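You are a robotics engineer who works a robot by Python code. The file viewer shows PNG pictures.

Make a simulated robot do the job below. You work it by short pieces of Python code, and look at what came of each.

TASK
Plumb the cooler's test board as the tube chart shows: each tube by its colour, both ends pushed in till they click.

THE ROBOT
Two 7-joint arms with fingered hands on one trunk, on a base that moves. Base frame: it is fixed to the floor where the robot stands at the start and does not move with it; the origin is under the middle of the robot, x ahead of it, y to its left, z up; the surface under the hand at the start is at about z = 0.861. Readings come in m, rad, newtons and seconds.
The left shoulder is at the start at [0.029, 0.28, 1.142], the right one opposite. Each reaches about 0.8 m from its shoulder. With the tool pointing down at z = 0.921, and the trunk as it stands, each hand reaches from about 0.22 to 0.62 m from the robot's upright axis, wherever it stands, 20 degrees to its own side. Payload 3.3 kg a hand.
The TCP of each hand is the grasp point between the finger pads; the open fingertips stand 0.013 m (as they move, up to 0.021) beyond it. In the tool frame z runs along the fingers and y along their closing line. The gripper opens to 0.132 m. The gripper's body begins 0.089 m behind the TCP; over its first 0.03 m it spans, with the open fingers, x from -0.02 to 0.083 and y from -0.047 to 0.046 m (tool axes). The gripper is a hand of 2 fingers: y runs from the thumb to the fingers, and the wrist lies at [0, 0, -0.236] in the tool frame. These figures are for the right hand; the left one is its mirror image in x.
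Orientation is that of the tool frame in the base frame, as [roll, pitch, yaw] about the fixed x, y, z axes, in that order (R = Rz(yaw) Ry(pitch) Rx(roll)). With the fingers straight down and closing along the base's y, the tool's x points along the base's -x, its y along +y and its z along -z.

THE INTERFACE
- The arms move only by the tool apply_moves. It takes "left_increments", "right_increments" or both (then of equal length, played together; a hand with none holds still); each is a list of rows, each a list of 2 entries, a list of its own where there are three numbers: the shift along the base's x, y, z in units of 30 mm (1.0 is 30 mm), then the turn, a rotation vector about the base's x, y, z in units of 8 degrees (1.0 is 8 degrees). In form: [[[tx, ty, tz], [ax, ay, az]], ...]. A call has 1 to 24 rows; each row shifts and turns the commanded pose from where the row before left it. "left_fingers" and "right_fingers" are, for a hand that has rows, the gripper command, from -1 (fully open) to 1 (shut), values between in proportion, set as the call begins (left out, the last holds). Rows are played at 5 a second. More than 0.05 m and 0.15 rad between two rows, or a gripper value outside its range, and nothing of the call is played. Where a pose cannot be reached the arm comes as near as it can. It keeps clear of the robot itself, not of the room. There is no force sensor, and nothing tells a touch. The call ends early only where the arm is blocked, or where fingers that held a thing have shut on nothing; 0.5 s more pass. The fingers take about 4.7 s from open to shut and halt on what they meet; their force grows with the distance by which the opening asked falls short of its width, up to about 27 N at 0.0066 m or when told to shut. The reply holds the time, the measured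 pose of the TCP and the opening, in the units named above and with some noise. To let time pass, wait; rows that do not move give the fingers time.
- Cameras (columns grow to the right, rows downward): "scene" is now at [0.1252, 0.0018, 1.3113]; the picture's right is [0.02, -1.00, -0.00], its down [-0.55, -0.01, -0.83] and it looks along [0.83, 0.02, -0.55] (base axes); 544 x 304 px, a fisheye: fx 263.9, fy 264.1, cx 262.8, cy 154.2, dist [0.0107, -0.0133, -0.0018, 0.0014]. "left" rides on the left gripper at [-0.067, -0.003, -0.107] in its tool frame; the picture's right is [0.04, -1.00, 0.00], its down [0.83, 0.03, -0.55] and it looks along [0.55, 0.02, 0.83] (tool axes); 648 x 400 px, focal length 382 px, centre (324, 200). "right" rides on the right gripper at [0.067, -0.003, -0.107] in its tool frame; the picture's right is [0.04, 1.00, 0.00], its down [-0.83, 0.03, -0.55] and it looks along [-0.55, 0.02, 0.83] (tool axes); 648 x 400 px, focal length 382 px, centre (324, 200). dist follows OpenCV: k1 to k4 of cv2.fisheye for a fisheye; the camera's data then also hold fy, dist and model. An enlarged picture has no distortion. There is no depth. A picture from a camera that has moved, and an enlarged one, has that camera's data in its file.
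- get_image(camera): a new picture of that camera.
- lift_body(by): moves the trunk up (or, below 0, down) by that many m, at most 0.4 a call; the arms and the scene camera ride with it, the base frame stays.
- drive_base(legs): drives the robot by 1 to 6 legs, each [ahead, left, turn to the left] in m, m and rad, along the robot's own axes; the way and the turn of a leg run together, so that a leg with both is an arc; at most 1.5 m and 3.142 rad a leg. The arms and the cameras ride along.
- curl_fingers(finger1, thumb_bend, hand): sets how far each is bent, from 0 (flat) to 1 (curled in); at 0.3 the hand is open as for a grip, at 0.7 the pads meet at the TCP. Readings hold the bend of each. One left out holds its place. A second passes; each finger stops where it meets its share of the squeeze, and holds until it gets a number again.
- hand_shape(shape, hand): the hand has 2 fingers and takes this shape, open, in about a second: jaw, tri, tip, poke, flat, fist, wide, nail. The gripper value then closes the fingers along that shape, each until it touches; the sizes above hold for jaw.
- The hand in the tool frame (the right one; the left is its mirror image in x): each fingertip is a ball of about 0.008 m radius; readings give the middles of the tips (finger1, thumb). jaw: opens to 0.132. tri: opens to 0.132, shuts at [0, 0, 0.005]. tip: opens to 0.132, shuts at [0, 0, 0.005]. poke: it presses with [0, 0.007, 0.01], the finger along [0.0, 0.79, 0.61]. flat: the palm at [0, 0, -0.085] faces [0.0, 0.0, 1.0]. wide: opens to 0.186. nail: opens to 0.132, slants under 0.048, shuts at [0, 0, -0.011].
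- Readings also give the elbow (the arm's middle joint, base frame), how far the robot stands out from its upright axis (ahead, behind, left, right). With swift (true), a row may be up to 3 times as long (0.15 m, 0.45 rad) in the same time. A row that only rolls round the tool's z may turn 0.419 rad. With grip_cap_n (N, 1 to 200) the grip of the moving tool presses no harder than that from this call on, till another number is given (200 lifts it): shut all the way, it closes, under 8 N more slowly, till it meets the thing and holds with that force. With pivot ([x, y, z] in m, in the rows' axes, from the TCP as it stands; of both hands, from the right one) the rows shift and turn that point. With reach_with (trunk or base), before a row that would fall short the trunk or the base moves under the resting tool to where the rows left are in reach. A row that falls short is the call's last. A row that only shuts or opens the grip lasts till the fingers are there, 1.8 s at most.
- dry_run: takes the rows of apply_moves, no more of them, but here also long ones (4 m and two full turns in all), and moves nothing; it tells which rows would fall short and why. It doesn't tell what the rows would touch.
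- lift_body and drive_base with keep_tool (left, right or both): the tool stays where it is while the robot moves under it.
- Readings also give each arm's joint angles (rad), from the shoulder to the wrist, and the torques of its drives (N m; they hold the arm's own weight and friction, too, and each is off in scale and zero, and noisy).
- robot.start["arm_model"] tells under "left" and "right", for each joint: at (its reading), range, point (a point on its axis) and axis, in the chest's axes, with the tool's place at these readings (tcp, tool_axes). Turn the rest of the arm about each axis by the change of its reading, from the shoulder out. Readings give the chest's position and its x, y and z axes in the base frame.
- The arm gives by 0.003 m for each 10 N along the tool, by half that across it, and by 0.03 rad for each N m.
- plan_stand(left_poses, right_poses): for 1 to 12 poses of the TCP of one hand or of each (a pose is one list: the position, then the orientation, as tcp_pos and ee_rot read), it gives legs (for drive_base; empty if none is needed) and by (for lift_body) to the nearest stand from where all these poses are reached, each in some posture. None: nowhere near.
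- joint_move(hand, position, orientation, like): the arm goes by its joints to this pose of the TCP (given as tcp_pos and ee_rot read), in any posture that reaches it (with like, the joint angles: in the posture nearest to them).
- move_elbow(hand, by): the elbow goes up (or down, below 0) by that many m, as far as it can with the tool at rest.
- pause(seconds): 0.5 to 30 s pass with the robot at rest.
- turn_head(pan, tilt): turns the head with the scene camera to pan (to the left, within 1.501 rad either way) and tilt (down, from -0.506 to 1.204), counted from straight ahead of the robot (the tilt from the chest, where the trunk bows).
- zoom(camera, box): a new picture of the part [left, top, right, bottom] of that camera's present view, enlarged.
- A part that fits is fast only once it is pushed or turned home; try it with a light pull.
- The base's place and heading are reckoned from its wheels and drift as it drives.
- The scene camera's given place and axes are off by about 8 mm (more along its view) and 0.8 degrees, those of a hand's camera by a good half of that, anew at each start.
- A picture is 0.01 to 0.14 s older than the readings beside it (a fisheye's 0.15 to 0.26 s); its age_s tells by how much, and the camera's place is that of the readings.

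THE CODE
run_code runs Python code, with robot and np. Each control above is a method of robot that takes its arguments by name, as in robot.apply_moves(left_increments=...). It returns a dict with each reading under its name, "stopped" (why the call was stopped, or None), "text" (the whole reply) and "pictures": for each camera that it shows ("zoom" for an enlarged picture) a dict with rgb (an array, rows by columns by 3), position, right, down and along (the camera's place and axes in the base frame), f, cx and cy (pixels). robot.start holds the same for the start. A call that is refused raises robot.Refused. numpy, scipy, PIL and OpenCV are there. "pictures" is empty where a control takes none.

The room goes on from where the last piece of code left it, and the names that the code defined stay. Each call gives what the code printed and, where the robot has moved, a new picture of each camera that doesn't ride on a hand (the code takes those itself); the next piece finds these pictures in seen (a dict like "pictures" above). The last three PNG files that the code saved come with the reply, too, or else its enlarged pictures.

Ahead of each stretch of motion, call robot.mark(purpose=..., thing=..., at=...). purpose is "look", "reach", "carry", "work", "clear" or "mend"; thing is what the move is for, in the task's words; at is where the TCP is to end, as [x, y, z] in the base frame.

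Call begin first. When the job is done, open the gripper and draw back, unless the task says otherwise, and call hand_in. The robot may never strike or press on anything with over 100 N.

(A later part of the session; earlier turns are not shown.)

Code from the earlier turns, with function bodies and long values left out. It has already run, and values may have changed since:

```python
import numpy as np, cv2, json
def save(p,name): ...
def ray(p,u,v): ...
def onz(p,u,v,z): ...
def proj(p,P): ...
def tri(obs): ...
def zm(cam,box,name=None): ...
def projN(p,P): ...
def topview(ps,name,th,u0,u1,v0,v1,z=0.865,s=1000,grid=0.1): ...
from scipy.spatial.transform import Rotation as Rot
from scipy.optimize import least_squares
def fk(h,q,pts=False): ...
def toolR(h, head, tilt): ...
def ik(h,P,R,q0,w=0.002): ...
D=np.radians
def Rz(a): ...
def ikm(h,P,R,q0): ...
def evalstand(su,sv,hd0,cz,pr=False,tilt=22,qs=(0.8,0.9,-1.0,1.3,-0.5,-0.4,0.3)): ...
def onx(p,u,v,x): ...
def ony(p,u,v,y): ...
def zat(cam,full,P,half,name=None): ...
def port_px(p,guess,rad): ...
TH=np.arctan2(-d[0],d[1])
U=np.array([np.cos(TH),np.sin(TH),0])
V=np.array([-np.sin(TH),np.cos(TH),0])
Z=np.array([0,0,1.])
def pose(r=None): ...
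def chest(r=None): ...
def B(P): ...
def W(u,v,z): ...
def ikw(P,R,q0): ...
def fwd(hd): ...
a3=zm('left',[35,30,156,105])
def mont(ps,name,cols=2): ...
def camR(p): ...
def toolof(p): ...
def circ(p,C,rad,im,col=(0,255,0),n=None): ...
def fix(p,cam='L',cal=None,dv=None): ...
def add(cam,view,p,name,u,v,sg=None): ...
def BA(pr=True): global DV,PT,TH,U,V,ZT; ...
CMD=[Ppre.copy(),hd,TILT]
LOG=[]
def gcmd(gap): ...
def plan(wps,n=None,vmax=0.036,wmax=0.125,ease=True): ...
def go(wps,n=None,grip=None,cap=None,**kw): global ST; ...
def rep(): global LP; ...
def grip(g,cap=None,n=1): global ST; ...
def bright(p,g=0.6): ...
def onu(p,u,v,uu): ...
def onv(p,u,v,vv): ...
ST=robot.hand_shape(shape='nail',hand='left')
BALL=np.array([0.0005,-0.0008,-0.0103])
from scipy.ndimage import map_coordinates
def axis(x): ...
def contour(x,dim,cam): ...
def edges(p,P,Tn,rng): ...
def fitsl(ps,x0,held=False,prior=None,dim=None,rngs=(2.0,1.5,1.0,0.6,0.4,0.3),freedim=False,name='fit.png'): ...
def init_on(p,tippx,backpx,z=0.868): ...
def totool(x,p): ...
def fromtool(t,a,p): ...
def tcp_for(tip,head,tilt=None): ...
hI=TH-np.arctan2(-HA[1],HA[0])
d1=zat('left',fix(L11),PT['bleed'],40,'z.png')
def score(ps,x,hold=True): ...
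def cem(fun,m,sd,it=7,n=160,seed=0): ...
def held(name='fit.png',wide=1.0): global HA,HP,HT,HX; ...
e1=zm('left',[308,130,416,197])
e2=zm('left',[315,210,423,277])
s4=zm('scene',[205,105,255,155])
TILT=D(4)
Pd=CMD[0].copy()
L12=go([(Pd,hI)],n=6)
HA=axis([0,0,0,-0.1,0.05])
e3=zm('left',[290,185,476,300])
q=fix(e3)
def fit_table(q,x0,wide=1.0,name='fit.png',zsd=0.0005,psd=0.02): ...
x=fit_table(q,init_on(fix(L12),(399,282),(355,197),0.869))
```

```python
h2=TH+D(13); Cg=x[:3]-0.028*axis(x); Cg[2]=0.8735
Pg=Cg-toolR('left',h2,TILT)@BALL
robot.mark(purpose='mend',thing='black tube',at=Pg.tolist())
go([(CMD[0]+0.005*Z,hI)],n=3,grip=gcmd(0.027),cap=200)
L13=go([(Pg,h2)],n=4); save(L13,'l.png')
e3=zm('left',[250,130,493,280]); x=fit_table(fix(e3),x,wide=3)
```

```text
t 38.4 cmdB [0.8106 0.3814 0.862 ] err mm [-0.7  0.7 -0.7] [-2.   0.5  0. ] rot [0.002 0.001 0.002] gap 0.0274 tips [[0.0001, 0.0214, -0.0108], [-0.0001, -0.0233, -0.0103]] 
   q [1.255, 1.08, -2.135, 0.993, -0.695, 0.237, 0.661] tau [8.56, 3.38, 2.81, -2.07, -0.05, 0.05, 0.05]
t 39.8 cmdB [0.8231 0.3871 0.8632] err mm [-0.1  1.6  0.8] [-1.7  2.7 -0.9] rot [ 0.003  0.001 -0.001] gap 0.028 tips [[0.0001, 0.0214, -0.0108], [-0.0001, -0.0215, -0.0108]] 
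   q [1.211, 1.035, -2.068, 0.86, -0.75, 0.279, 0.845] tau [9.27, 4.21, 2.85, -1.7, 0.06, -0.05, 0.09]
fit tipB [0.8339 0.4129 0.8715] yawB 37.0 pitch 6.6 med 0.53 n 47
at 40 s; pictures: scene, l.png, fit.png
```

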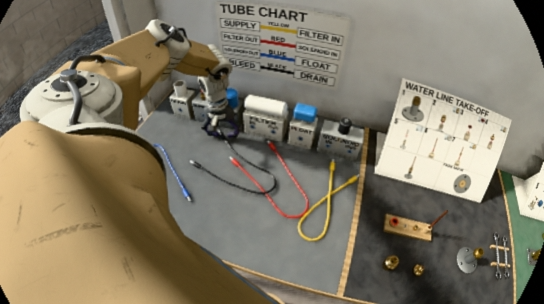

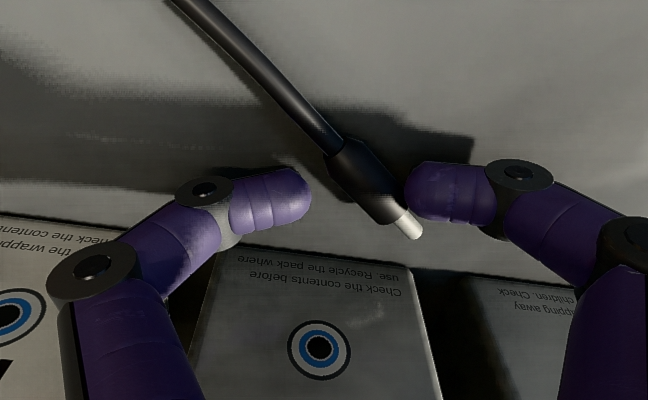

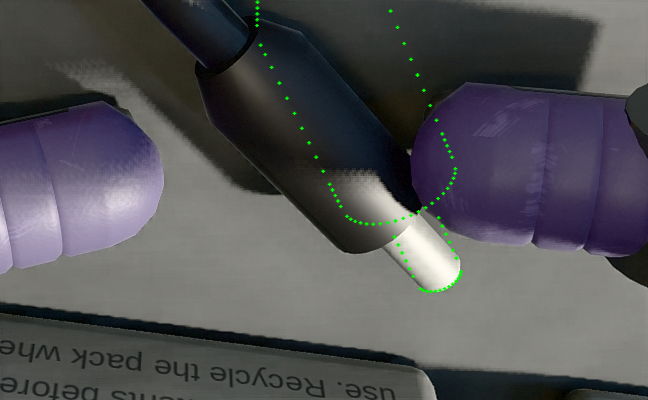

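```python
q=fix(e3); x=fit_table(q,init_on(q,(440,272),(224,46),0.869))
def tool_on_x(p,u,v,xx):
    P,R_=toolof(p); o,d=ray(fix(p),u,v); o=R_.T@(o-P); d=R_.T@d; return o+d*(xx-o[0])/d[0]
for px in [(93,268),(48,280),(204,190),(175,196),(519,173),(553,178),(636,232)]: print(px,tool_on_x(L13,*px,-0.0115))
print(totool(x,e3))
d2=zat('left',fix(L13),PT['bleed'],40,'z.png')
```

```text
fit tipB [0.8368 0.4152 0.8675] yawB 51.0 pitch 0.4 med 0.35 n 98 
(93, 268) [-0.0115  0.0542 -0.0519]
(48, 280) [-0.0115  0.0614 -0.0548]
(204, 190) [-0.0115  0.0396 -0.0241]
(175, 196) [-0.0115  0.0463 -0.0265]
(519, 173) [-0.0115 -0.0412 -0.0213]
(553, 178) [-0.0115 -0.0484 -0.0243]
(636, 232) [-0.0115 -0.0541 -0.0463]
(array([ 0.0211, -0.0213, -0.0037]), array([ 0.7853, -0.6172,  0.0489]))
at 40 s; pictures: fit.png, z.png
```

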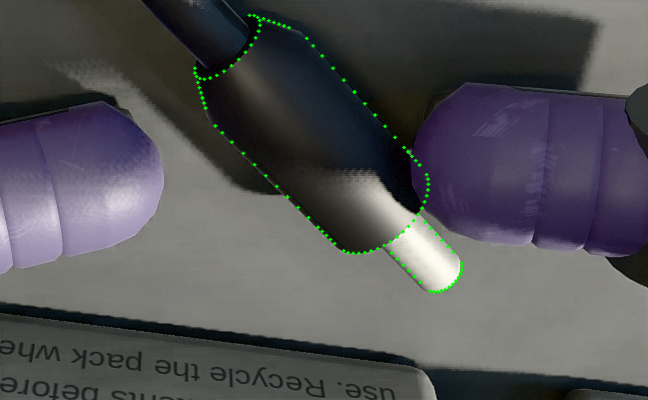

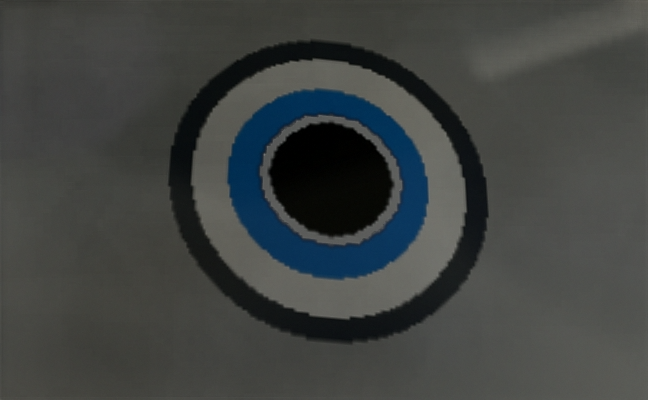

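```python
add('L','L13',d2,'bleed',331,179); s=BA()
h3=TH+D(58)
robot.mark(purpose='mend',thing='black tube',at=W(0.791,0.411,0.862).tolist())
L14=go([(W(0.812,0.395,0.863),TH+D(27)),(W(0.791,0.411,0.863),h3)],n=10); save(L14,'l.png')
e3=zm('left',[250,130,493,280],'z.png')
```

```text
L [-0.0097  0.0039  0.0026 -0.0023  0.0001  0.0009] [0.0004 0.0008 0.0004 0.0039 0.0023 0.0036]
S [ 0.0085 -0.0012  0.0033  0.0002  0.0027 -0.0018]
th,u,z,table [-0.3464  0.8607  0.9006  0.8607] [0.0064 0.003  0.0011 0.0009]
v [ 0.5767  0.4813  0.3851  0.2976  0.2275  0.1385  0.0495 -0.0211]
chi2 15.36134554306397 42 max 1.9492473630431835 32 28
t 42.5 cmdB [0.791 0.411 0.863] err mm [-1.8  0.  -0.4] [-1.1 -0.1 -0.9] rot [-0.002  0.002  0.001] gap 0.028 tips [[0.0001, 0.0214, -0.0108], [-0.0001, -0.0215, -0.0108]] 
   q [1.084, 1.148, -1.803, 0.988, -0.881, 0.112, 1.534] tau [8.1, 5.24, 2.96, -1.34, -0.23, 0.05, 0.03]
at 42 s; pictures: scene, l.png, z.png
```

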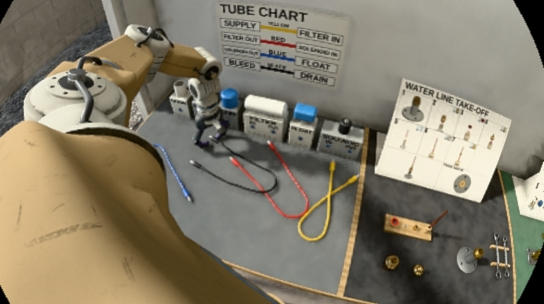

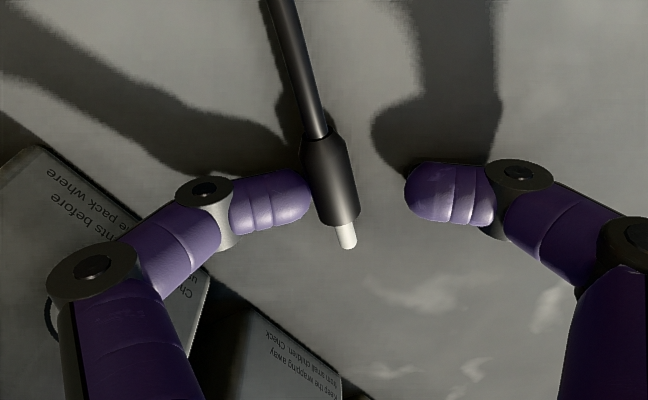

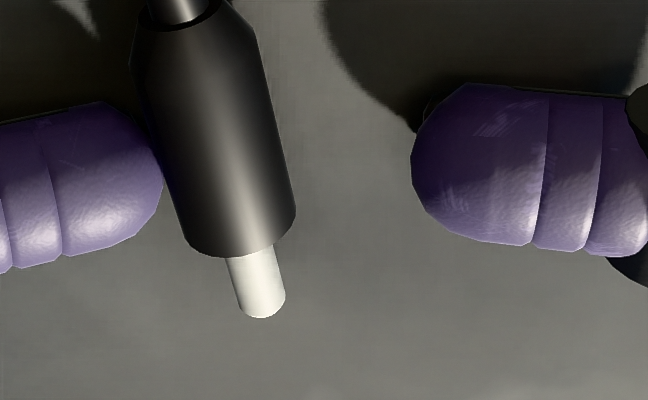

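```python
q=fix(e3); x=fit_table(q,init_on(q,(260,298),(182,3),0.869),name=None); t,a=totool(x,e3); print(t,a)
h4=TH+D(67); P=toolof(L14)[0]; s_now=(x[:3]-P)@fwd(h4); print(s_now)
Pg=CMD[0]+(s_now-0.0275)*fwd(h4); Pg[2]=0.8565; print(B(Pg))
go([(Pg,h4)],n=3)
L15=grip(1.0,cap=20)
HA=axis([0,0,0,-0.05,0.07]); HT=np.array([0,-0.0015,-0.0098])+0.028*HA
x=held()
```

```text
fit tipB [0.8041 0.4303 0.8683] yawB 69.5 pitch 0.3 med 0.39 n 102 
[ 0.0243  0.0018 -0.0045] [ 0.9782 -0.1982  0.0615]
0.02333765906751265
[0.7894 0.4072 0.8565]
t 43.5 cmdB [0.7894 0.4072 0.8565] err mm [-0.1  1.2  2.5] [-2.2  1.1  1.9] rot [-0.004  0.005  0.002] gap 0.0291 tips [[0.0007, 0.0204, -0.0127], [0.0003, -0.0217, -0.0123]] 
   q [1.096, 1.122, -1.84, 0.96, -0.876, 0.138, 1.702] tau [5.5, 3.41, 2.38, -0.52, -0.23, 0.38, 0.12]
None
t 45.0 cmdB [0.7894 0.4072 0.8565] err mm [-1.1  1.6  0.8] [-2.2  0.9  1.5] rot [-0.004  0.005  0.002] gap 0.0117 tips [[0.0006, 0.0105, -0.0132], [0.0001, -0.0123, -0.0132]] 
   q [1.093, 1.121, -1.84, 0.958, -0.874, 0.138, 1.703] tau [7.25, 4.58, 2.65, -0.6, -0.01, -0.03, 0.07]
fit tipB [0.7944 0.4324 0.8696] yawB 70.7 pitch 0.3 med 0.40 n 88 
  in tool tip [ 0.0259 -0.0028 -0.0099] yaw 3.5 pitch -3.4 gripped at s=0.0260 y=-0.0012 z=-0.0114
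at 45 s; pictures: scene, fit.png
```

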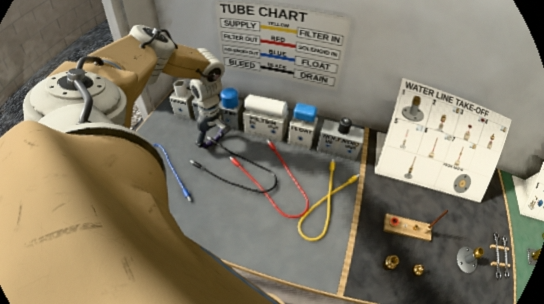

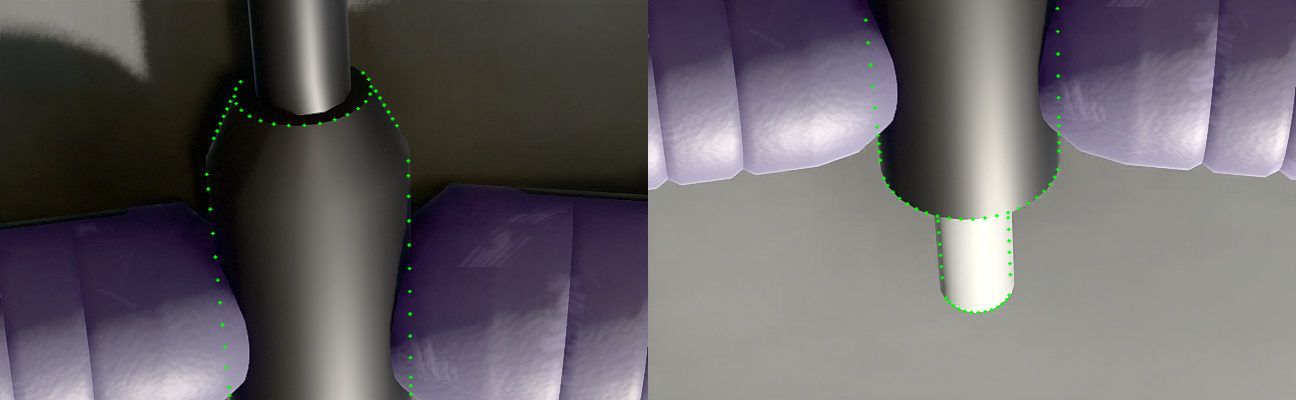

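```python
DIM=np.array([0.003,0.007,0.0046,0.015,0.0392,0.0442])
def contour(x,dim,cam):
    rt,rs,rb,Lt,L2,L3=dim; a=axis(x); T=x[:3]
    w=cam-T; sc=-(w@a); w=w-(w@a)*a; h=np.linalg.norm(w); e1=w/h; e2=np.cross(a,e1)
    P=[];Tn=[];tag=[]
    def pt(s,r,ph): return T-s*a+r*(np.cos(ph)*e1+np.sin(ph)*e2)
    def arc(s,r,ph,t):
        ph=ph[:,None]; P.append(pt(s,r,ph));Tn.append(-np.sin(ph)*e1+np.cos(ph)*e2);tag.extend([t]*len(ph))
    def side(s0,r0,s1,r1,fr,t):
        k=(r1-r0)/(s1-s0); ph=np.arccos(np.clip((r0+k*(sc-s0))/h,-1,1))
        for sg in (1,-1):
            A_,B_=pt(s0,r0,sg*ph),pt(s1,r1,sg*ph)
            P.append(A_+(B_-A_)*fr[:,None]);Tn.append(np.tile((B_-A_)/np.linalg.norm(B_-A_),(len(fr),1)));tag.extend([t]*len(fr))
    arc(0,0.0024,np.linspace(-0.9,0.9,11),0); side(0,rt,Lt,rt,np.linspace(0.12,0.55,6),1)
    arc(Lt,rs,np.linspace(-1.3,1.3,21),2); side(Lt,rs,L2,rs,np.linspace(0.02,0.13,4),3); side(Lt,rs,L2,rs,np.linspace(0.22,0.85,8),4); side(Lt,rs,L2,rs,np.linspace(0.92,0.97,2),5)
    side(L2,rs,L3,rb,np.linspace(0.2,0.8,6),6); arc(L3,rb,np.linspace(-2.0,2.0,19),7)
    return np.vstack(P),np.vstack(Tn),np.array(tag)
x=held(name=None,wide=0.5)
hI=TH-D(1)
Pt=tcp_for(PT['bleed']-0.011*U,hI)
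robot.mark(purpose='carry',thing='black tube',at=Pt.tolist())
L16=go([(CMD[0]+0.012*Z,h4-D(8)),(Pt,hI)]); save(L16,'l.png'); x=held(); d3=zat('left',fix(L16),PT['bleed'],40,'z.png'); print(B(PT['bleed']),proj(fix(d3),PT['bleed']))
```

```text
fit tipB [0.7946 0.4329 0.8696] yawB 70.6 pitch 0.3 med 0.41 n 87 
  in tool tip [ 0.0265 -0.0028 -0.0099] yaw 3.5 pitch -3.3 gripped at s=0.0265 y=-0.0012 z=-0.0114
t 47.7 cmdB [0.8239 0.3828 0.8889] err mm [-0.4  1.3  0.9] [-1.9  2.2  0.7] rot [0.001 0.003 0.002] gap 0.0102 tips [[0.0005, 0.0122, -0.0119], [0.0001, -0.0123, -0.0132]] 
   q [1.335, 1.1, -2.11, 0.974, -0.805, 0.26, 0.607] tau [8.41, 2.67, 3.05, -1.63, -0.13, -0.05, 0.02]
fit tipB [0.8479 0.3877 0.9004] yawB 3.8 pitch 1.8 med 0.60 n 89 
  in tool tip [ 0.0267 -0.003  -0.0091] yaw 4.7 pitch -2.0 gripped at s=0.0268 y=-0.0008 z=-0.0100
[0.8607 0.3851 0.9006] [320.7322 203.9593]
at 50 s; pictures: scene, l.png, fit.png, z.png
```

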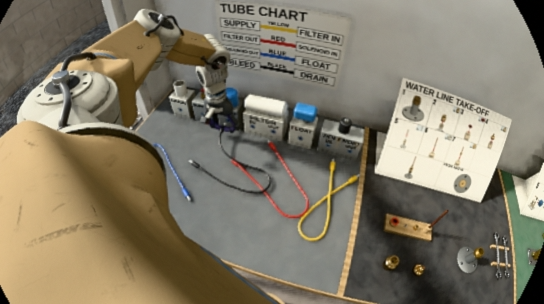

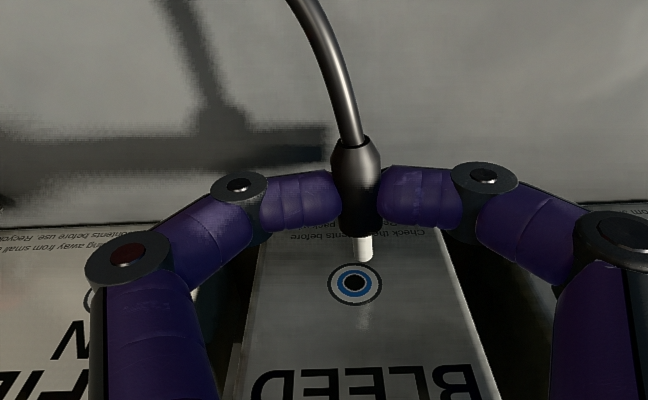

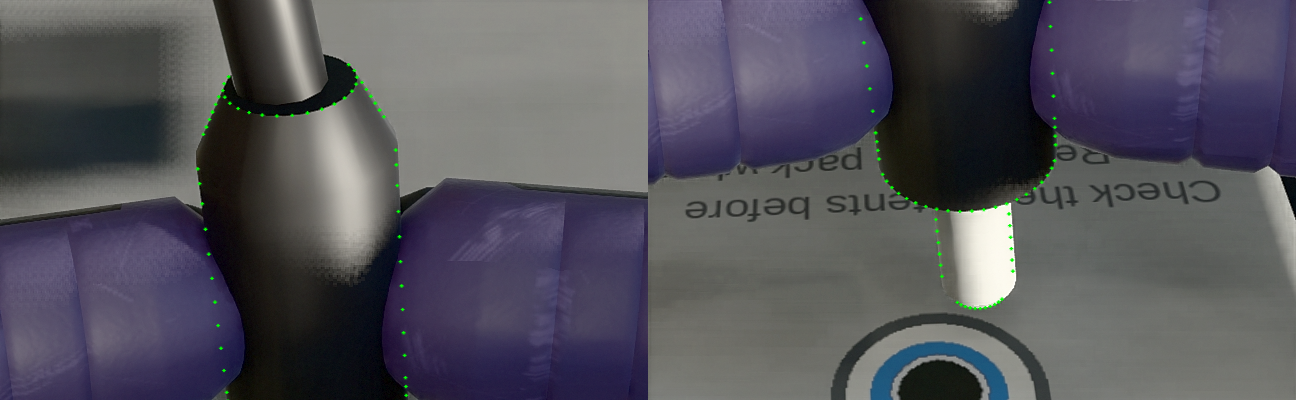

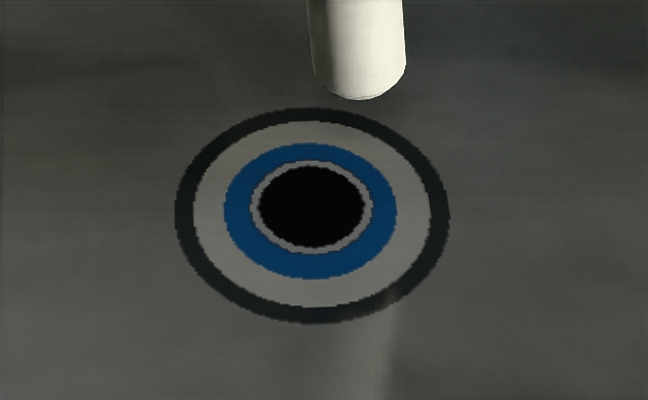

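```python
RING=np.array([0.0095,0.0082,0.006,0.0036,0.0008,0.0013]) # R1,R2,Rblue,Rblack,prot blue,prot black
def ringpts(C,rg):
    t=np.linspace(0,2*np.pi,40,endpoint=False)[:,None]; e=np.cos(t)*V+np.sin(t)*Z; tn=-np.sin(t)*V+np.cos(t)*Z
    F=C+rg[5]*U
    return np.vstack([F+rg[0]*e,F+rg[1]*e,F-rg[4]*U+rg[2]*e,C+rg[3]*e]),np.vstack([tn]*4)
def fitport(p,C0,free=False,name=None,search=0.003):
    C=np.array(C0,float); rg=RING.copy()
    im=cv2.GaussianBlur(p['rgb'].astype('f4'),(0,0),1.5); bl=(im[...,2]-im[...,0])/(im.sum(2)+30)
    t=np.linspace(0,2*np.pi,32,endpoint=False)[:,None]; e=np.cos(t)*V+np.sin(t)*Z
    def smp(P):
        a,b=projN(p,P); return map_coordinates(bl,[b,a],order=1).mean()
    g=np.arange(-search,search+1e-6,0.0003)
    C=max((C+a*V+b*Z for a in g for b in g),key=lambda c:smp(c+0.0046*e)+smp(c+0.0056*e)-smp(c+0.0068*e)-smp(c+0.0034*e))
    for rmm in (0.6,0.5,0.4,0.3,0.25):
        P,Tn=ringpts(C,rg); sc=p['f']/((C-p['position'])@p['along'])/1000; q,n,ok=edges(p,P,Tn,max(2,round(rmm*sc)))
        def f(y):
            r2=np.r_[rg[0],y[3:]] if free else rg
            return ((np.stack(projN(p,ringpts(y[:3],r2)[0]),1)-q)*n).sum(1)[ok]
        s=least_squares(f,np.r_[C,rg[1:]] if free else C,loss='cauchy',f_scale=0.8 if rmm<0.45 else 2,x_scale=0.001); C=s.x[:3]
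        if free: rg[1:]=s.x[3:]
    im=bright(p,0.7).copy()
    for a in np.stack(projN(p,ringpts(C,rg)[0]),1): cv2.circle(im,(int(a[0]*8),int(a[1]*8)),8,(0,255,0),-1,cv2.LINE_AA,3)
    if name: mont([im],name,1)
    print('port',B(C),'med %.2f'%np.median(np.abs(s.fun)),'dist %.4f'%np.linalg.norm(C-p['position']),rg if free else '')
    return (C,rg,im) if free else C
o=[fitport(fix(p),PT['bleed'],True) for p in (a3,d1,d2,d3)]; mont([k[2] for k in o],'m.png')
print([np.linalg.norm(PT['bleed']-fix(p)['position'])/np.linalg.norm(k[0]-fix(p)['position']) for p,k in zip((a3,d1,d2,d3),o)])
```

```text
port [0.8644 0.3875 0.8953] med 0.60 dist 0.2062 [0.0095 0.0095 0.0064 0.0038 0.0005 0.001 ]
port [0.8559 0.385  0.9047] med 0.40 dist 0.1504 [0.0095 0.0082 0.006  0.0036 0.0001 0.0004]
port [0.8565 0.3846 0.9023] med 0.57 dist 0.1201 [0.0095 0.0082 0.006  0.0036 0.0001 0.0004]
port [0.8629 0.3845 0.8989] med 0.59 dist 0.1446 [0.0095 0.0082 0.0063 0.0038 0.001  0.0013]
[np.float64(0.9665925664806587), np.float64(1.0419749535968685), np.float64(1.037325016212391), np.float64(0.9810869131595287)]
at 50 s; pictures: m.png
```

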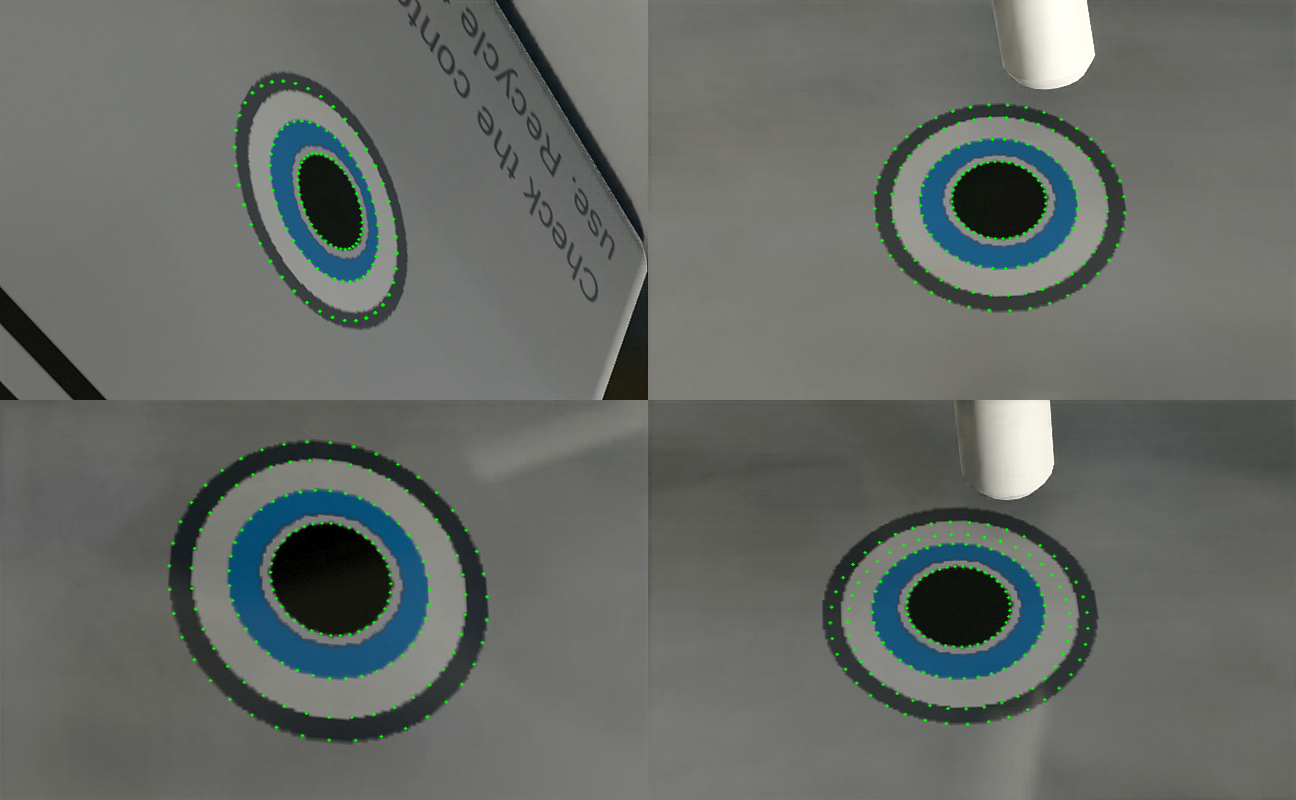

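```python
RING=0.5*(o[1][1]+o[2][1])*0.0099/0.0095; print(RING)
Cs=[fitport(fix(p),PT['bleed']) for p in (a3,d1,d2,d3)]
cams=np.array([fix(p)['position'] for p in (a3,d1,d2,d3)])
for k in (0.98,0.99,1.0,1.01,1.02):
    Q=cams+k*(np.array(Cs)-cams); print(k,B(Q.mean(0)),np.linalg.norm(Q.std(0)))
print('tip',B(HX[:3]),'port-tip',B(Cs[3]-HX[:3]))
```

```text
[0.0099 0.0085 0.0062 0.0037 0.0001 0.0004]
port [0.8617 0.3853 0.8989] med 0.43 dist 0.2012 
port [0.861  0.3853 0.901 ] med 0.38 dist 0.1568 
port [0.8607 0.3854 0.8997] med 0.60 dist 0.1251 
port [0.8608 0.3844 0.9006] med 0.40 dist 0.1419 
0.98 [0.8588 0.3845 0.902 ] 0.0010408392075697364
0.99 [0.8599 0.3848 0.901 ] 0.0008983816386146445
1.0 [0.861  0.3851 0.9   ] 0.0009703225780748901
1.01 [0.8622 0.3854 0.8991] 0.0012192847357283777
1.02 [0.8633 0.3857 0.8981] 0.0015628428111537425
tip [0.8479 0.3877 0.9004] port-tip [ 0.0129 -0.0033  0.0002]
at 50 s; pictures: none, as the robot has not moved
```

```python
robot.mark(purpose='work',thing='black tube into BLEED',at=(CMD[0]+(Cs[3]-HX[:3])+0.015*U).tolist())
L17=go([(CMD[0]+(Cs[3]-HX[:3])-0.003*U,hI)],n=3)
def quick(n,name='fit.png'):
    global HT,HA,HX,HP
    HP=[zm('left',[281,120,443,220]),zm('left',[281,205,443,305])]; ps=[fix(p) for p in HP]
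    x=fitsl(ps,fromtool(HT,HA,HP[0]),held=True,name=name,rngs=(1.0,0.6,0.4,0.3)); HT,HA=totool(x,HP[0]); HX=x
    s=HT[0]/HA[0]; print('  in tool yaw %.1f pitch %.1f'%(np.degrees(np.arctan2(-HA[1],HA[0])),np.degrees(-np.arcsin(HA[2]))),'gripped at s=%.4f y=%.4f z=%.4f'%(s,*(HT-s*HA)[1:]))
    C=fitport(ps[1],PT[n]); print('port-tip mm',np.round(1e3*B(C-x[:3]),1)); return C
C=quick('bleed')
```

```text
t 51.1 cmdB [0.8339 0.3794 0.8891] err mm [ 0.5  1.2 -0.3] [-1.2  1.2 -0.5] rot [0.002 0.005 0.001] gap 0.01 tips [[-0.0001, 0.0105, -0.0116], [-0.0004, -0.0123, -0.0116]] 
   q [1.321, 1.049, -2.115, 0.885, -0.806, 0.307, 0.595] tau [8.93, 2.78, 2.78, -1.75, -0.05, -0.06, 0.03]
fit tipB [0.8585 0.3832 0.9   ] yawB 3.9 pitch 2.5 med 0.46 n 91 
  in tool yaw 4.8 pitch -1.2 gripped at s=0.0266 y=-0.0009 z=-0.0102
port [0.8614 0.383  0.9004] med 0.38 dist 0.1339 
port-tip mm [ 2.9 -0.2  0.4]
at 52 s; pictures: scene, fit.png
```

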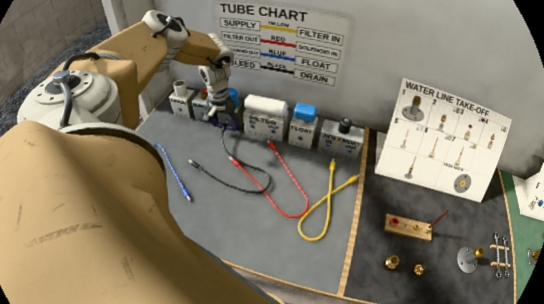

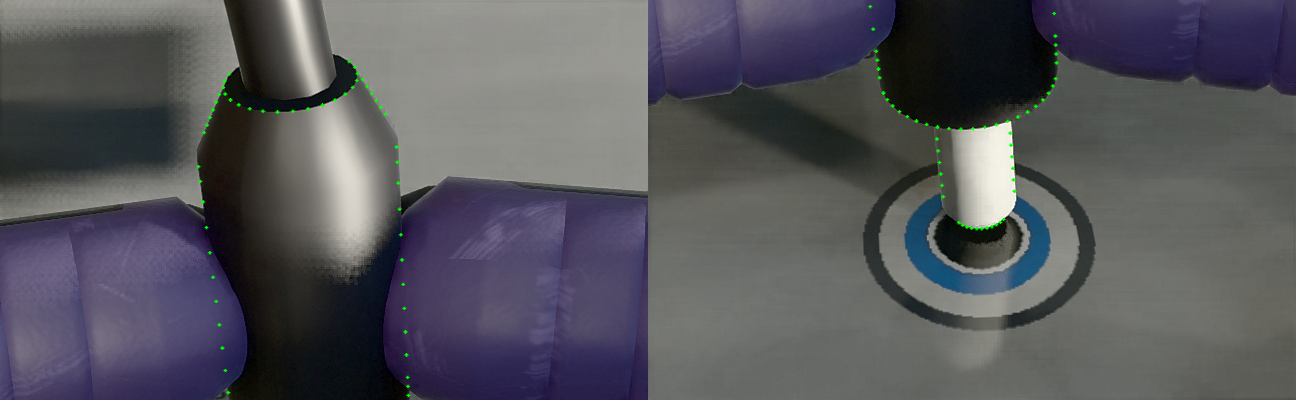

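```python
def peek(name='fit.png'):
    global HT,HA,HX,HP
    HP=[zm('left',[281,120,443,220]),zm('left',[281,195,443,295])]; mont([bright(p,0.7) for p in HP],name)
d=C-HX[:3]; Pm=CMD[0]+d   # TCP with the tip at the mouth
L18=go([(Pm+0.007*U,hI)],n=4); peek('p1.png')
e=B(0.5*(toolof(L18)[0]+pose()[0])-CMD[0])
if e[0]>-0.003:
    L19=go([(Pm+0.016*U,hI)],n=4); peek('p2.png'); save(L19,'l.png')
```

```text
t 56.0 cmdB [0.8437 0.3793 0.8895] err mm [-5.1  2.  -0.5] [-6.4  2.1 -0.5] rot [0.002 0.01  0.003] gap 0.01 tips [[-0.0001, 0.0105, -0.0116], [-0.0005, -0.0121, -0.0138]] 
   q [1.302, 0.998, -2.129, 0.787, -0.806, 0.368, 0.581] tau [13.67, 2.65, 4.94, -5.09, 3.16, -1.65, 0.06]
at 56 s; pictures: scene, p1.png
```

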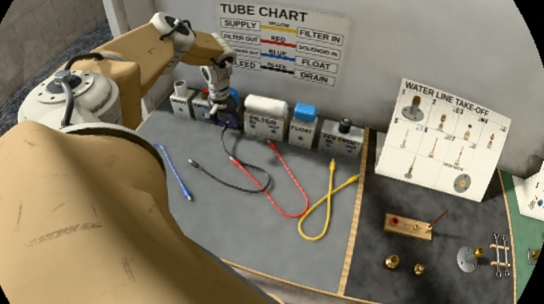

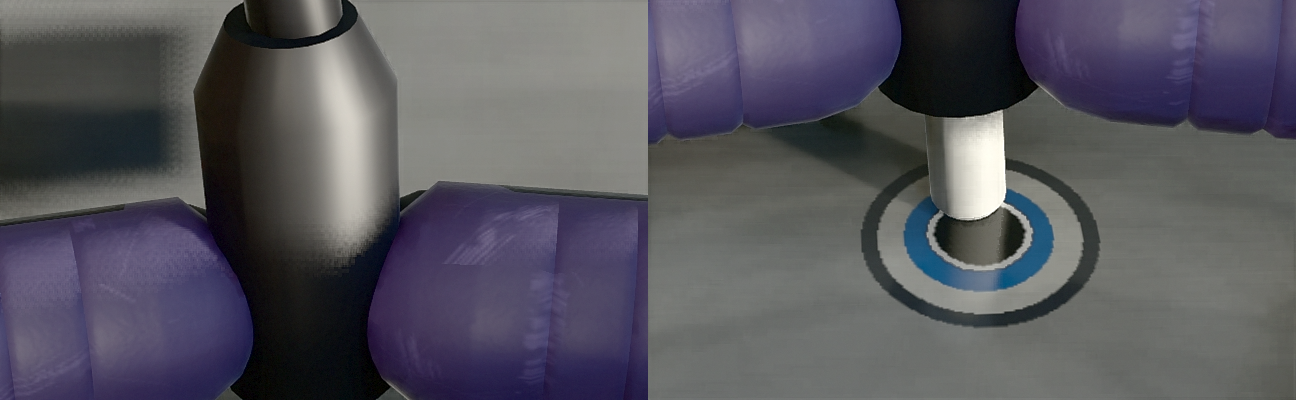

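```python
def wrench(dtau,q=None):
    q=np.array(ST['left_joint angles']) if q is None else q; c,C_=chest(); p0,R0=fk('left',q); J=[]
    for i in range(7):
        dq=q.copy(); dq[i]+=1e-4; p,R_=fk('left',dq); J.append(np.r_[C_@(p-p0),C_@Rot.from_matrix(R_@R0.T).as_rotvec()]/1e-4)
    J=np.array(J); w=np.linalg.lstsq(J,np.array(dtau),rcond=None)[0]; wt=np.array([1,1,1.5,2,6,6,6]); f=np.linalg.lstsq(J[:,:3]*wt[:,None],np.array(dtau)*wt,rcond=None)[0]
    return B(w[:3]),B(w[3:]),B(f)
print(wrench(np.array(LOG[-1][1]['left_joint torques'])-LOG[-2][1]['left_joint torques']))
HA=axis([0,0,0,-0.05,-0.05]); HT=np.array([0,-0.001,-0.0075])+0.024*HA
x=held(wide=1.3); C=fitport(fix(zat('left',fix(L18),PT['bleed'],40,'z.png')),PT['bleed']); print(B(C-x[:3])); s3=zm('scene',[180,75,280,175],'s.png')
```

```text
(array([15.3494,  1.2312, -1.9871]), array([-0.3906,  0.5995, -0.0087]), array([13.002 , -0.2542, -0.1406]))
fit tipB [0.8595 0.3833 0.8982] yawB 2.8 pitch 1.6 med 0.57 n 86 
  in tool tip [ 0.0227 -0.0022 -0.0078] yaw 3.6 pitch -1.8 gripped at s=0.0227 y=-0.0008 z=-0.0085
port [0.8605 0.3839 0.9009] med 0.51 dist 0.1297 
[0.001  0.0007 0.0027]
at 56 s; pictures: fit.png, z.png, s.png
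```

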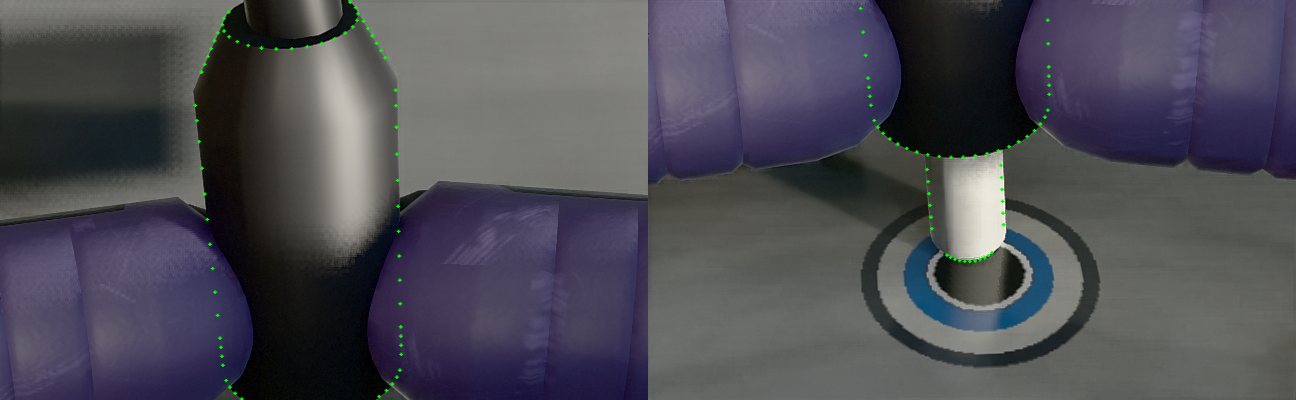

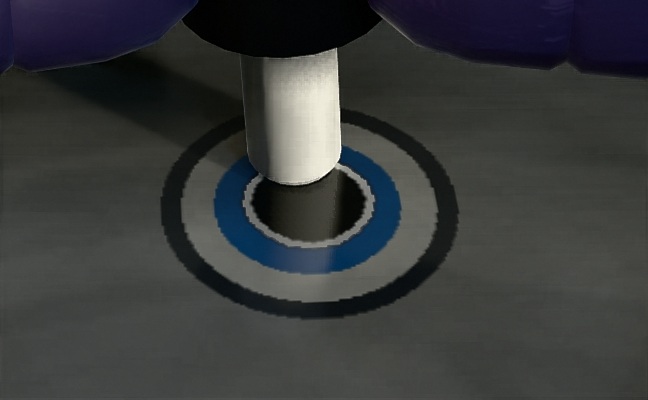

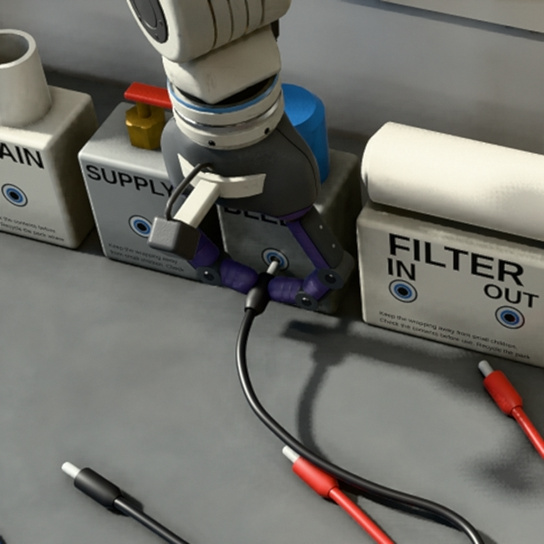

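```python
robot.mark(purpose='mend',thing='black tube into BLEED',at=(CMD[0]+0.0035*Z+0.003*U).tolist())
P0=CMD[0].copy(); off=0.0036*Z+0.0007*V
tau0=np.array(LOG[-2][1]['left_joint torques'])
def steps(pts,**kw):
    global ST
    rows=[]; p=CMD[0]
    for q_ in pts: rows.append([((q_-p)/0.03).tolist(),[0,0,0]]); p=q_
    ST=robot.apply_moves(left_increments=rows,**kw); CMD[0]=np.array(p); LOG.append((p,{k:v for k,v in ST.items() if k!='pictures'}))
    if ST['stopped']: print('STOPPED',ST['stopped']); rep(); CMD[0]=0.5*(pose()[0]+toolof(LP)[0]); raise RuntimeError('stopped')
    return rep()
L19=steps([P0-0.004*U,P0-0.0075*U+0.3*off,P0-0.0075*U+off,P0-0.005*U+off,P0-0.002*U+off,P0+0.001*U+off]); peek('p1.png')
print(wrench(np.array(ST['left_joint torques'])-tau0)[2])
```

```text
t 57.5 cmdB [0.8447 0.38   0.8931] err mm [-2.3  0.7  1. ] [-3.7  1.9 -0.6] rot [0.    0.006 0.003] gap 0.0093 tips [[-0.0001, 0.0105, -0.0116], [-0.0005, -0.0121, -0.0138]] 
   q [1.318, 1.007, -2.126, 0.794, -0.82, 0.363, 0.572] tau [11.29, 2.19, 2.98, -3.22, 0.58, -0.36, 0.02]
[2.3568 0.0774 4.0483]
at 58 s; pictures: scene, p1.png
```

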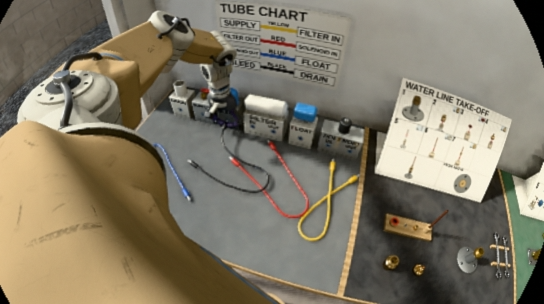

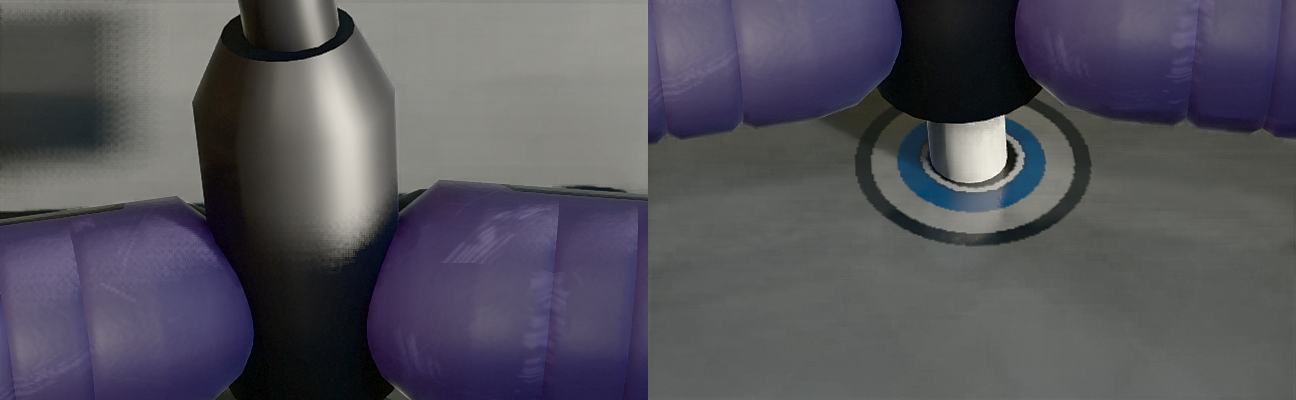

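```python
robot.mark(purpose='work',thing='black tube into BLEED',at=(CMD[0]+0.012*U).tolist())
P0=CMD[0].copy()
L20=steps([P0+k*U for k in (0.003,0.006,0.009,0.012)]); peek('p1.png'); save(L20,'l.png')
print(wrench(np.array(ST['left_joint torques'])-tau0))
```

```text
t 58.8 cmdB [0.8567 0.38   0.8931] err mm [-4.6  2.9 -0.5] [-5.3  1.9 -1.2] rot [ 0.002 -0.003  0.002] gap 0.0097 tips [[-0.0001, 0.0105, -0.0116], [-0.0005, -0.0121, -0.0138]] 
   q [1.283, 0.939, -2.15, 0.653, -0.801, 0.447, 0.557] tau [14.19, 2.47, 4.27, -5.45, 3.41, -1.57, 0.05]
(array([24.2246,  2.5219, -3.7949]), array([-0.4189,  2.9928, -0.1801]), array([13.7903, -0.54  ,  0.6978]))
at 59 s; pictures: scene, p1.png, l.png
```

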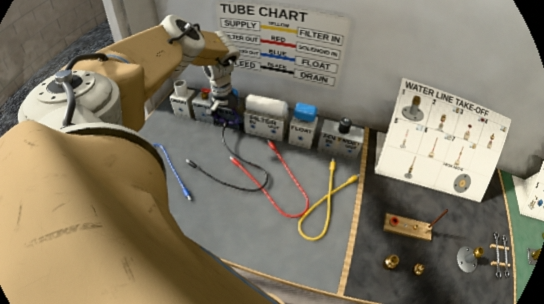

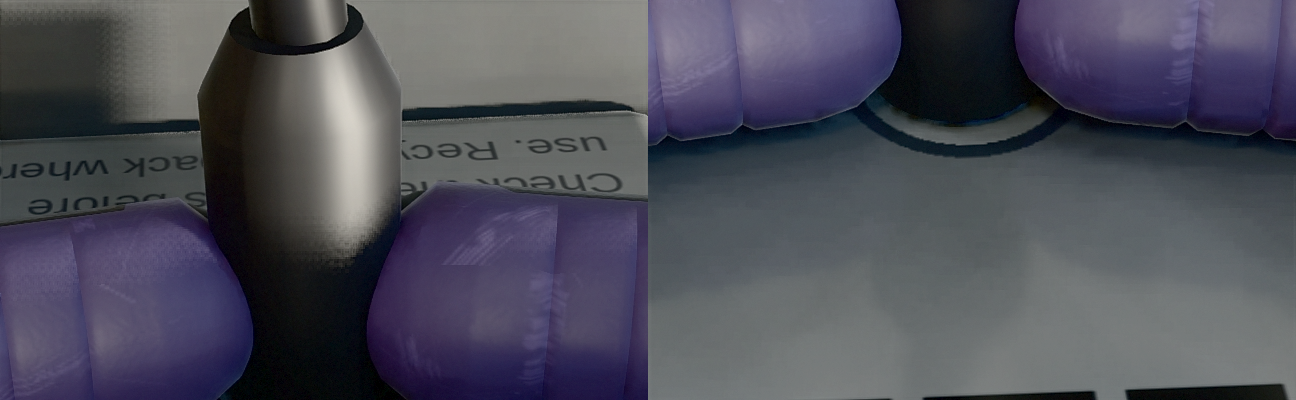

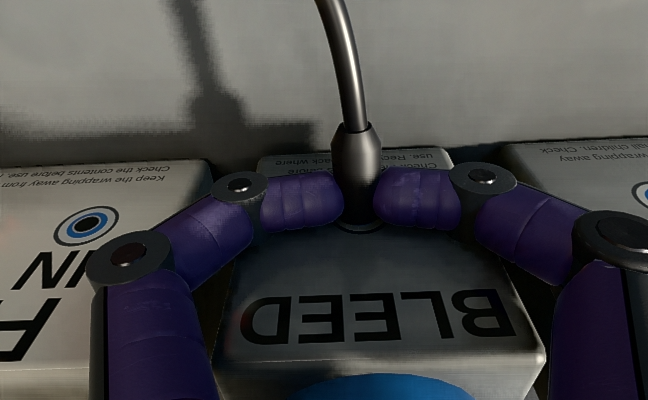

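```python
x=held(name=None,wide=0.6); C=fitport(fix(zat('left',fix(L20),PT['fin'],40)),PT['fin']); print('depth',(x[:3]-C)@U)
TILT=D(9)
L21=go([(CMD[0]+0.0*U,hI)],n=3); print(wrench(np.array(ST['left_joint torques'])-tau0))
x=held(name='p1.png',wide=0.6); C=fitport(fix(zat('left',fix(L21),PT['fin'],40)),PT['fin']); print('depth',(x[:3]-C)@U)
```

```text
fit tipB [0.8737 0.3833 0.9027] yawB 1.8 pitch 3.1 med 0.52 n 70 
  in tool tip [ 0.0229 -0.0018 -0.0091] yaw 2.6 pitch -1.0 gripped at s=0.0230 y=-0.0008 z=-0.0095
port [0.8598 0.2943 0.8998] med 0.53 dist 0.1473 
depth 0.013826148937612491
t 59.8 cmdB [0.8567 0.38   0.8931] err mm [-4.   1.2 -0.3] [-3.7  2.6 -0.5] rot [ 0.002  0.002 -0.001] gap 0.0099 tips [[-0.0001, 0.0107, -0.0139], [-0.0005, -0.0121, -0.0138]] 
   q [1.302, 1.073, -2.07, 0.901, -0.749, 0.234, 0.586] tau [11.28, 2.44, 4.4, -2.93, 1.68, -0.75, 0.04]
(array([ 4.7672, -0.3434, -0.4211]), array([-0.254 , -0.5486,  0.0175]), array([ 6.5642, -0.801 , -0.6523]))
fit tipB [0.8751 0.3839 0.9024] yawB 1.4 pitch 2.9 med 0.44 n 64 
  in tool tip [ 0.0233 -0.0018 -0.0062] yaw 2.5 pitch -5.9 gripped at s=0.0235 y=-0.0008 z=-0.0086
port [0.8606 0.2948 0.9008] med 0.48 dist 0.1476 
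depth 0.014540541017842258
at 60 s; pictures: scene, p1.png
```

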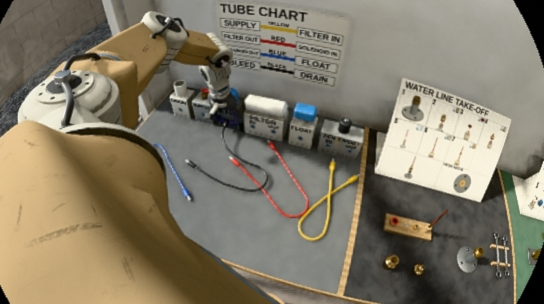

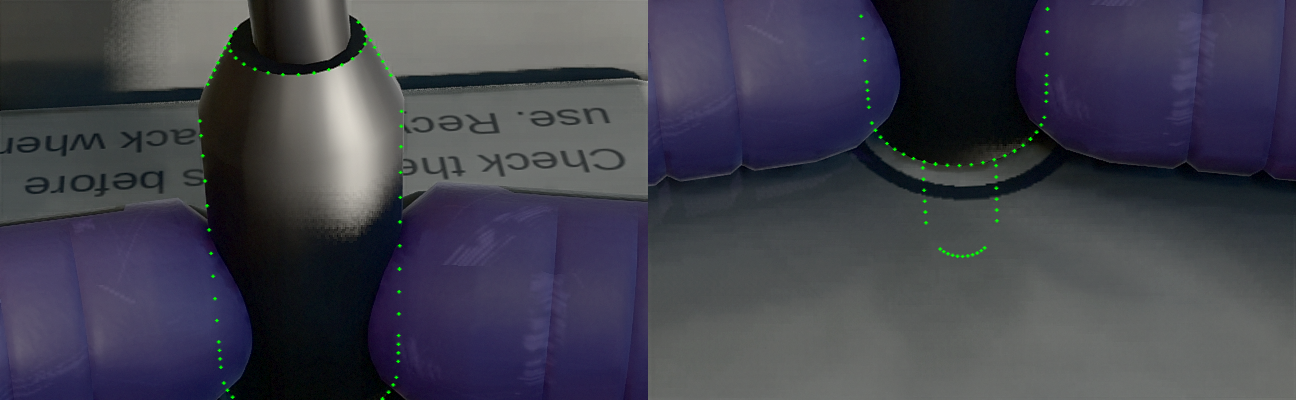

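```python
P0=CMD[0].copy(); robot.mark(purpose='work',thing='black tube in BLEED, light pull',at=(P0-0.0085*U).tolist())
L22=steps([P0-k*U for k in (0.003,0.006,0.0085)]); print(wrench(np.array(ST['left_joint torques'])-tau0))
x=held(name='p1.png',wide=0.6); C=fitport(fix(zat('left',fix(L22),PT['fin'],40)),PT['fin']); print('depth',(x[:3]-C)@U)
```

```text
t 60.6 cmdB [0.8482 0.38   0.8931] err mm [ 4.2  1.6 -0.2] [ 3.4  1.9 -0.3] rot [ 0.    -0.002  0.001] gap 0.0092 tips [[-0.0006, 0.0105, -0.0123], [-0.0005, -0.0121, -0.0138]] 
   q [1.314, 1.107, -2.058, 0.967, -0.75, 0.19, 0.595] tau [6.11, 1.94, 2.09, 1.83, -1.98, 1.73, 0.08]
(array([-15.695 ,  -3.6374,   3.2174]), array([-0.0306, -1.5683,  0.1555]), array([-10.0281,  -2.8228,   1.128 ]))
fit tipB [0.875  0.3839 0.9022] yawB 2.3 pitch 3.4 med 0.40 n 68 
  in tool tip [ 0.0246 -0.0024 -0.0055] yaw 3.3 pitch -5.7 gripped at s=0.0247 y=-0.0010 z=-0.0080
port [0.8608 0.2947 0.9007] med 0.50 dist 0.1486 
depth 0.014197396769028437
at 61 s; pictures: scene, p1.png
```

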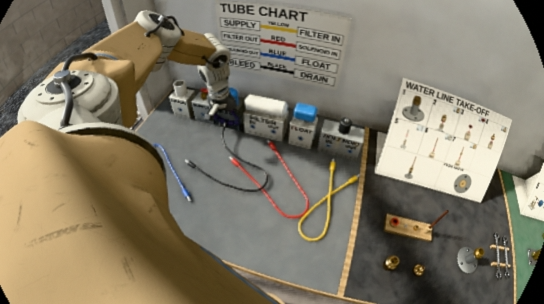

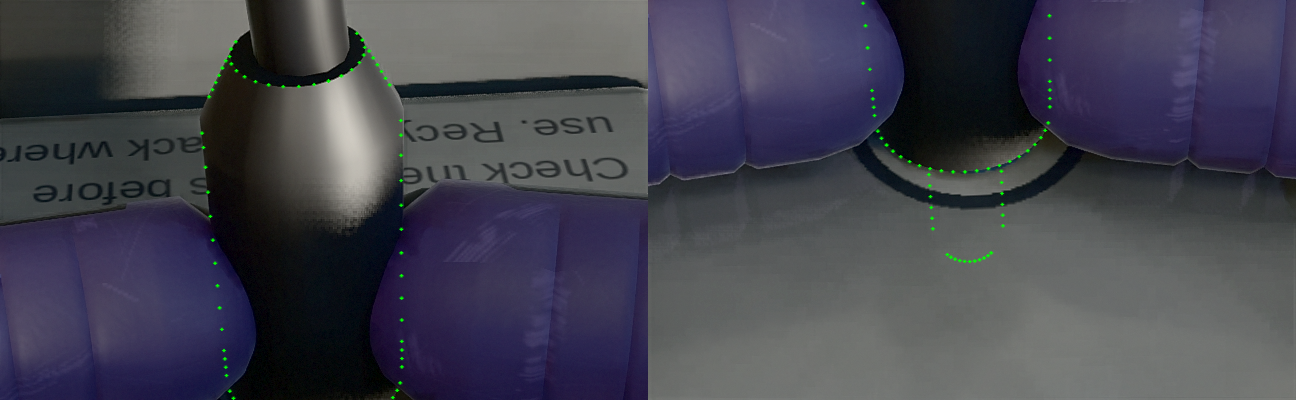

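```python
S=robot.get_image(camera='scene')['pictures']['scene']
g1=zat('scene',fix(S,'S'),W(0.68,0.42,0.869),45); q=fix(g1,'S')
xn=fit_table(q,np.r_[W(0.683,0.441,0.869),TH+D(83),0],wide=4,zsd=1e-5,psd=1e-4)
```

```text
fit tipB [0.7661 0.5177 0.7424] yawB 64.6 pitch 9.5 med 0.60 n 100
at 61 s; pictures: fit.png
```

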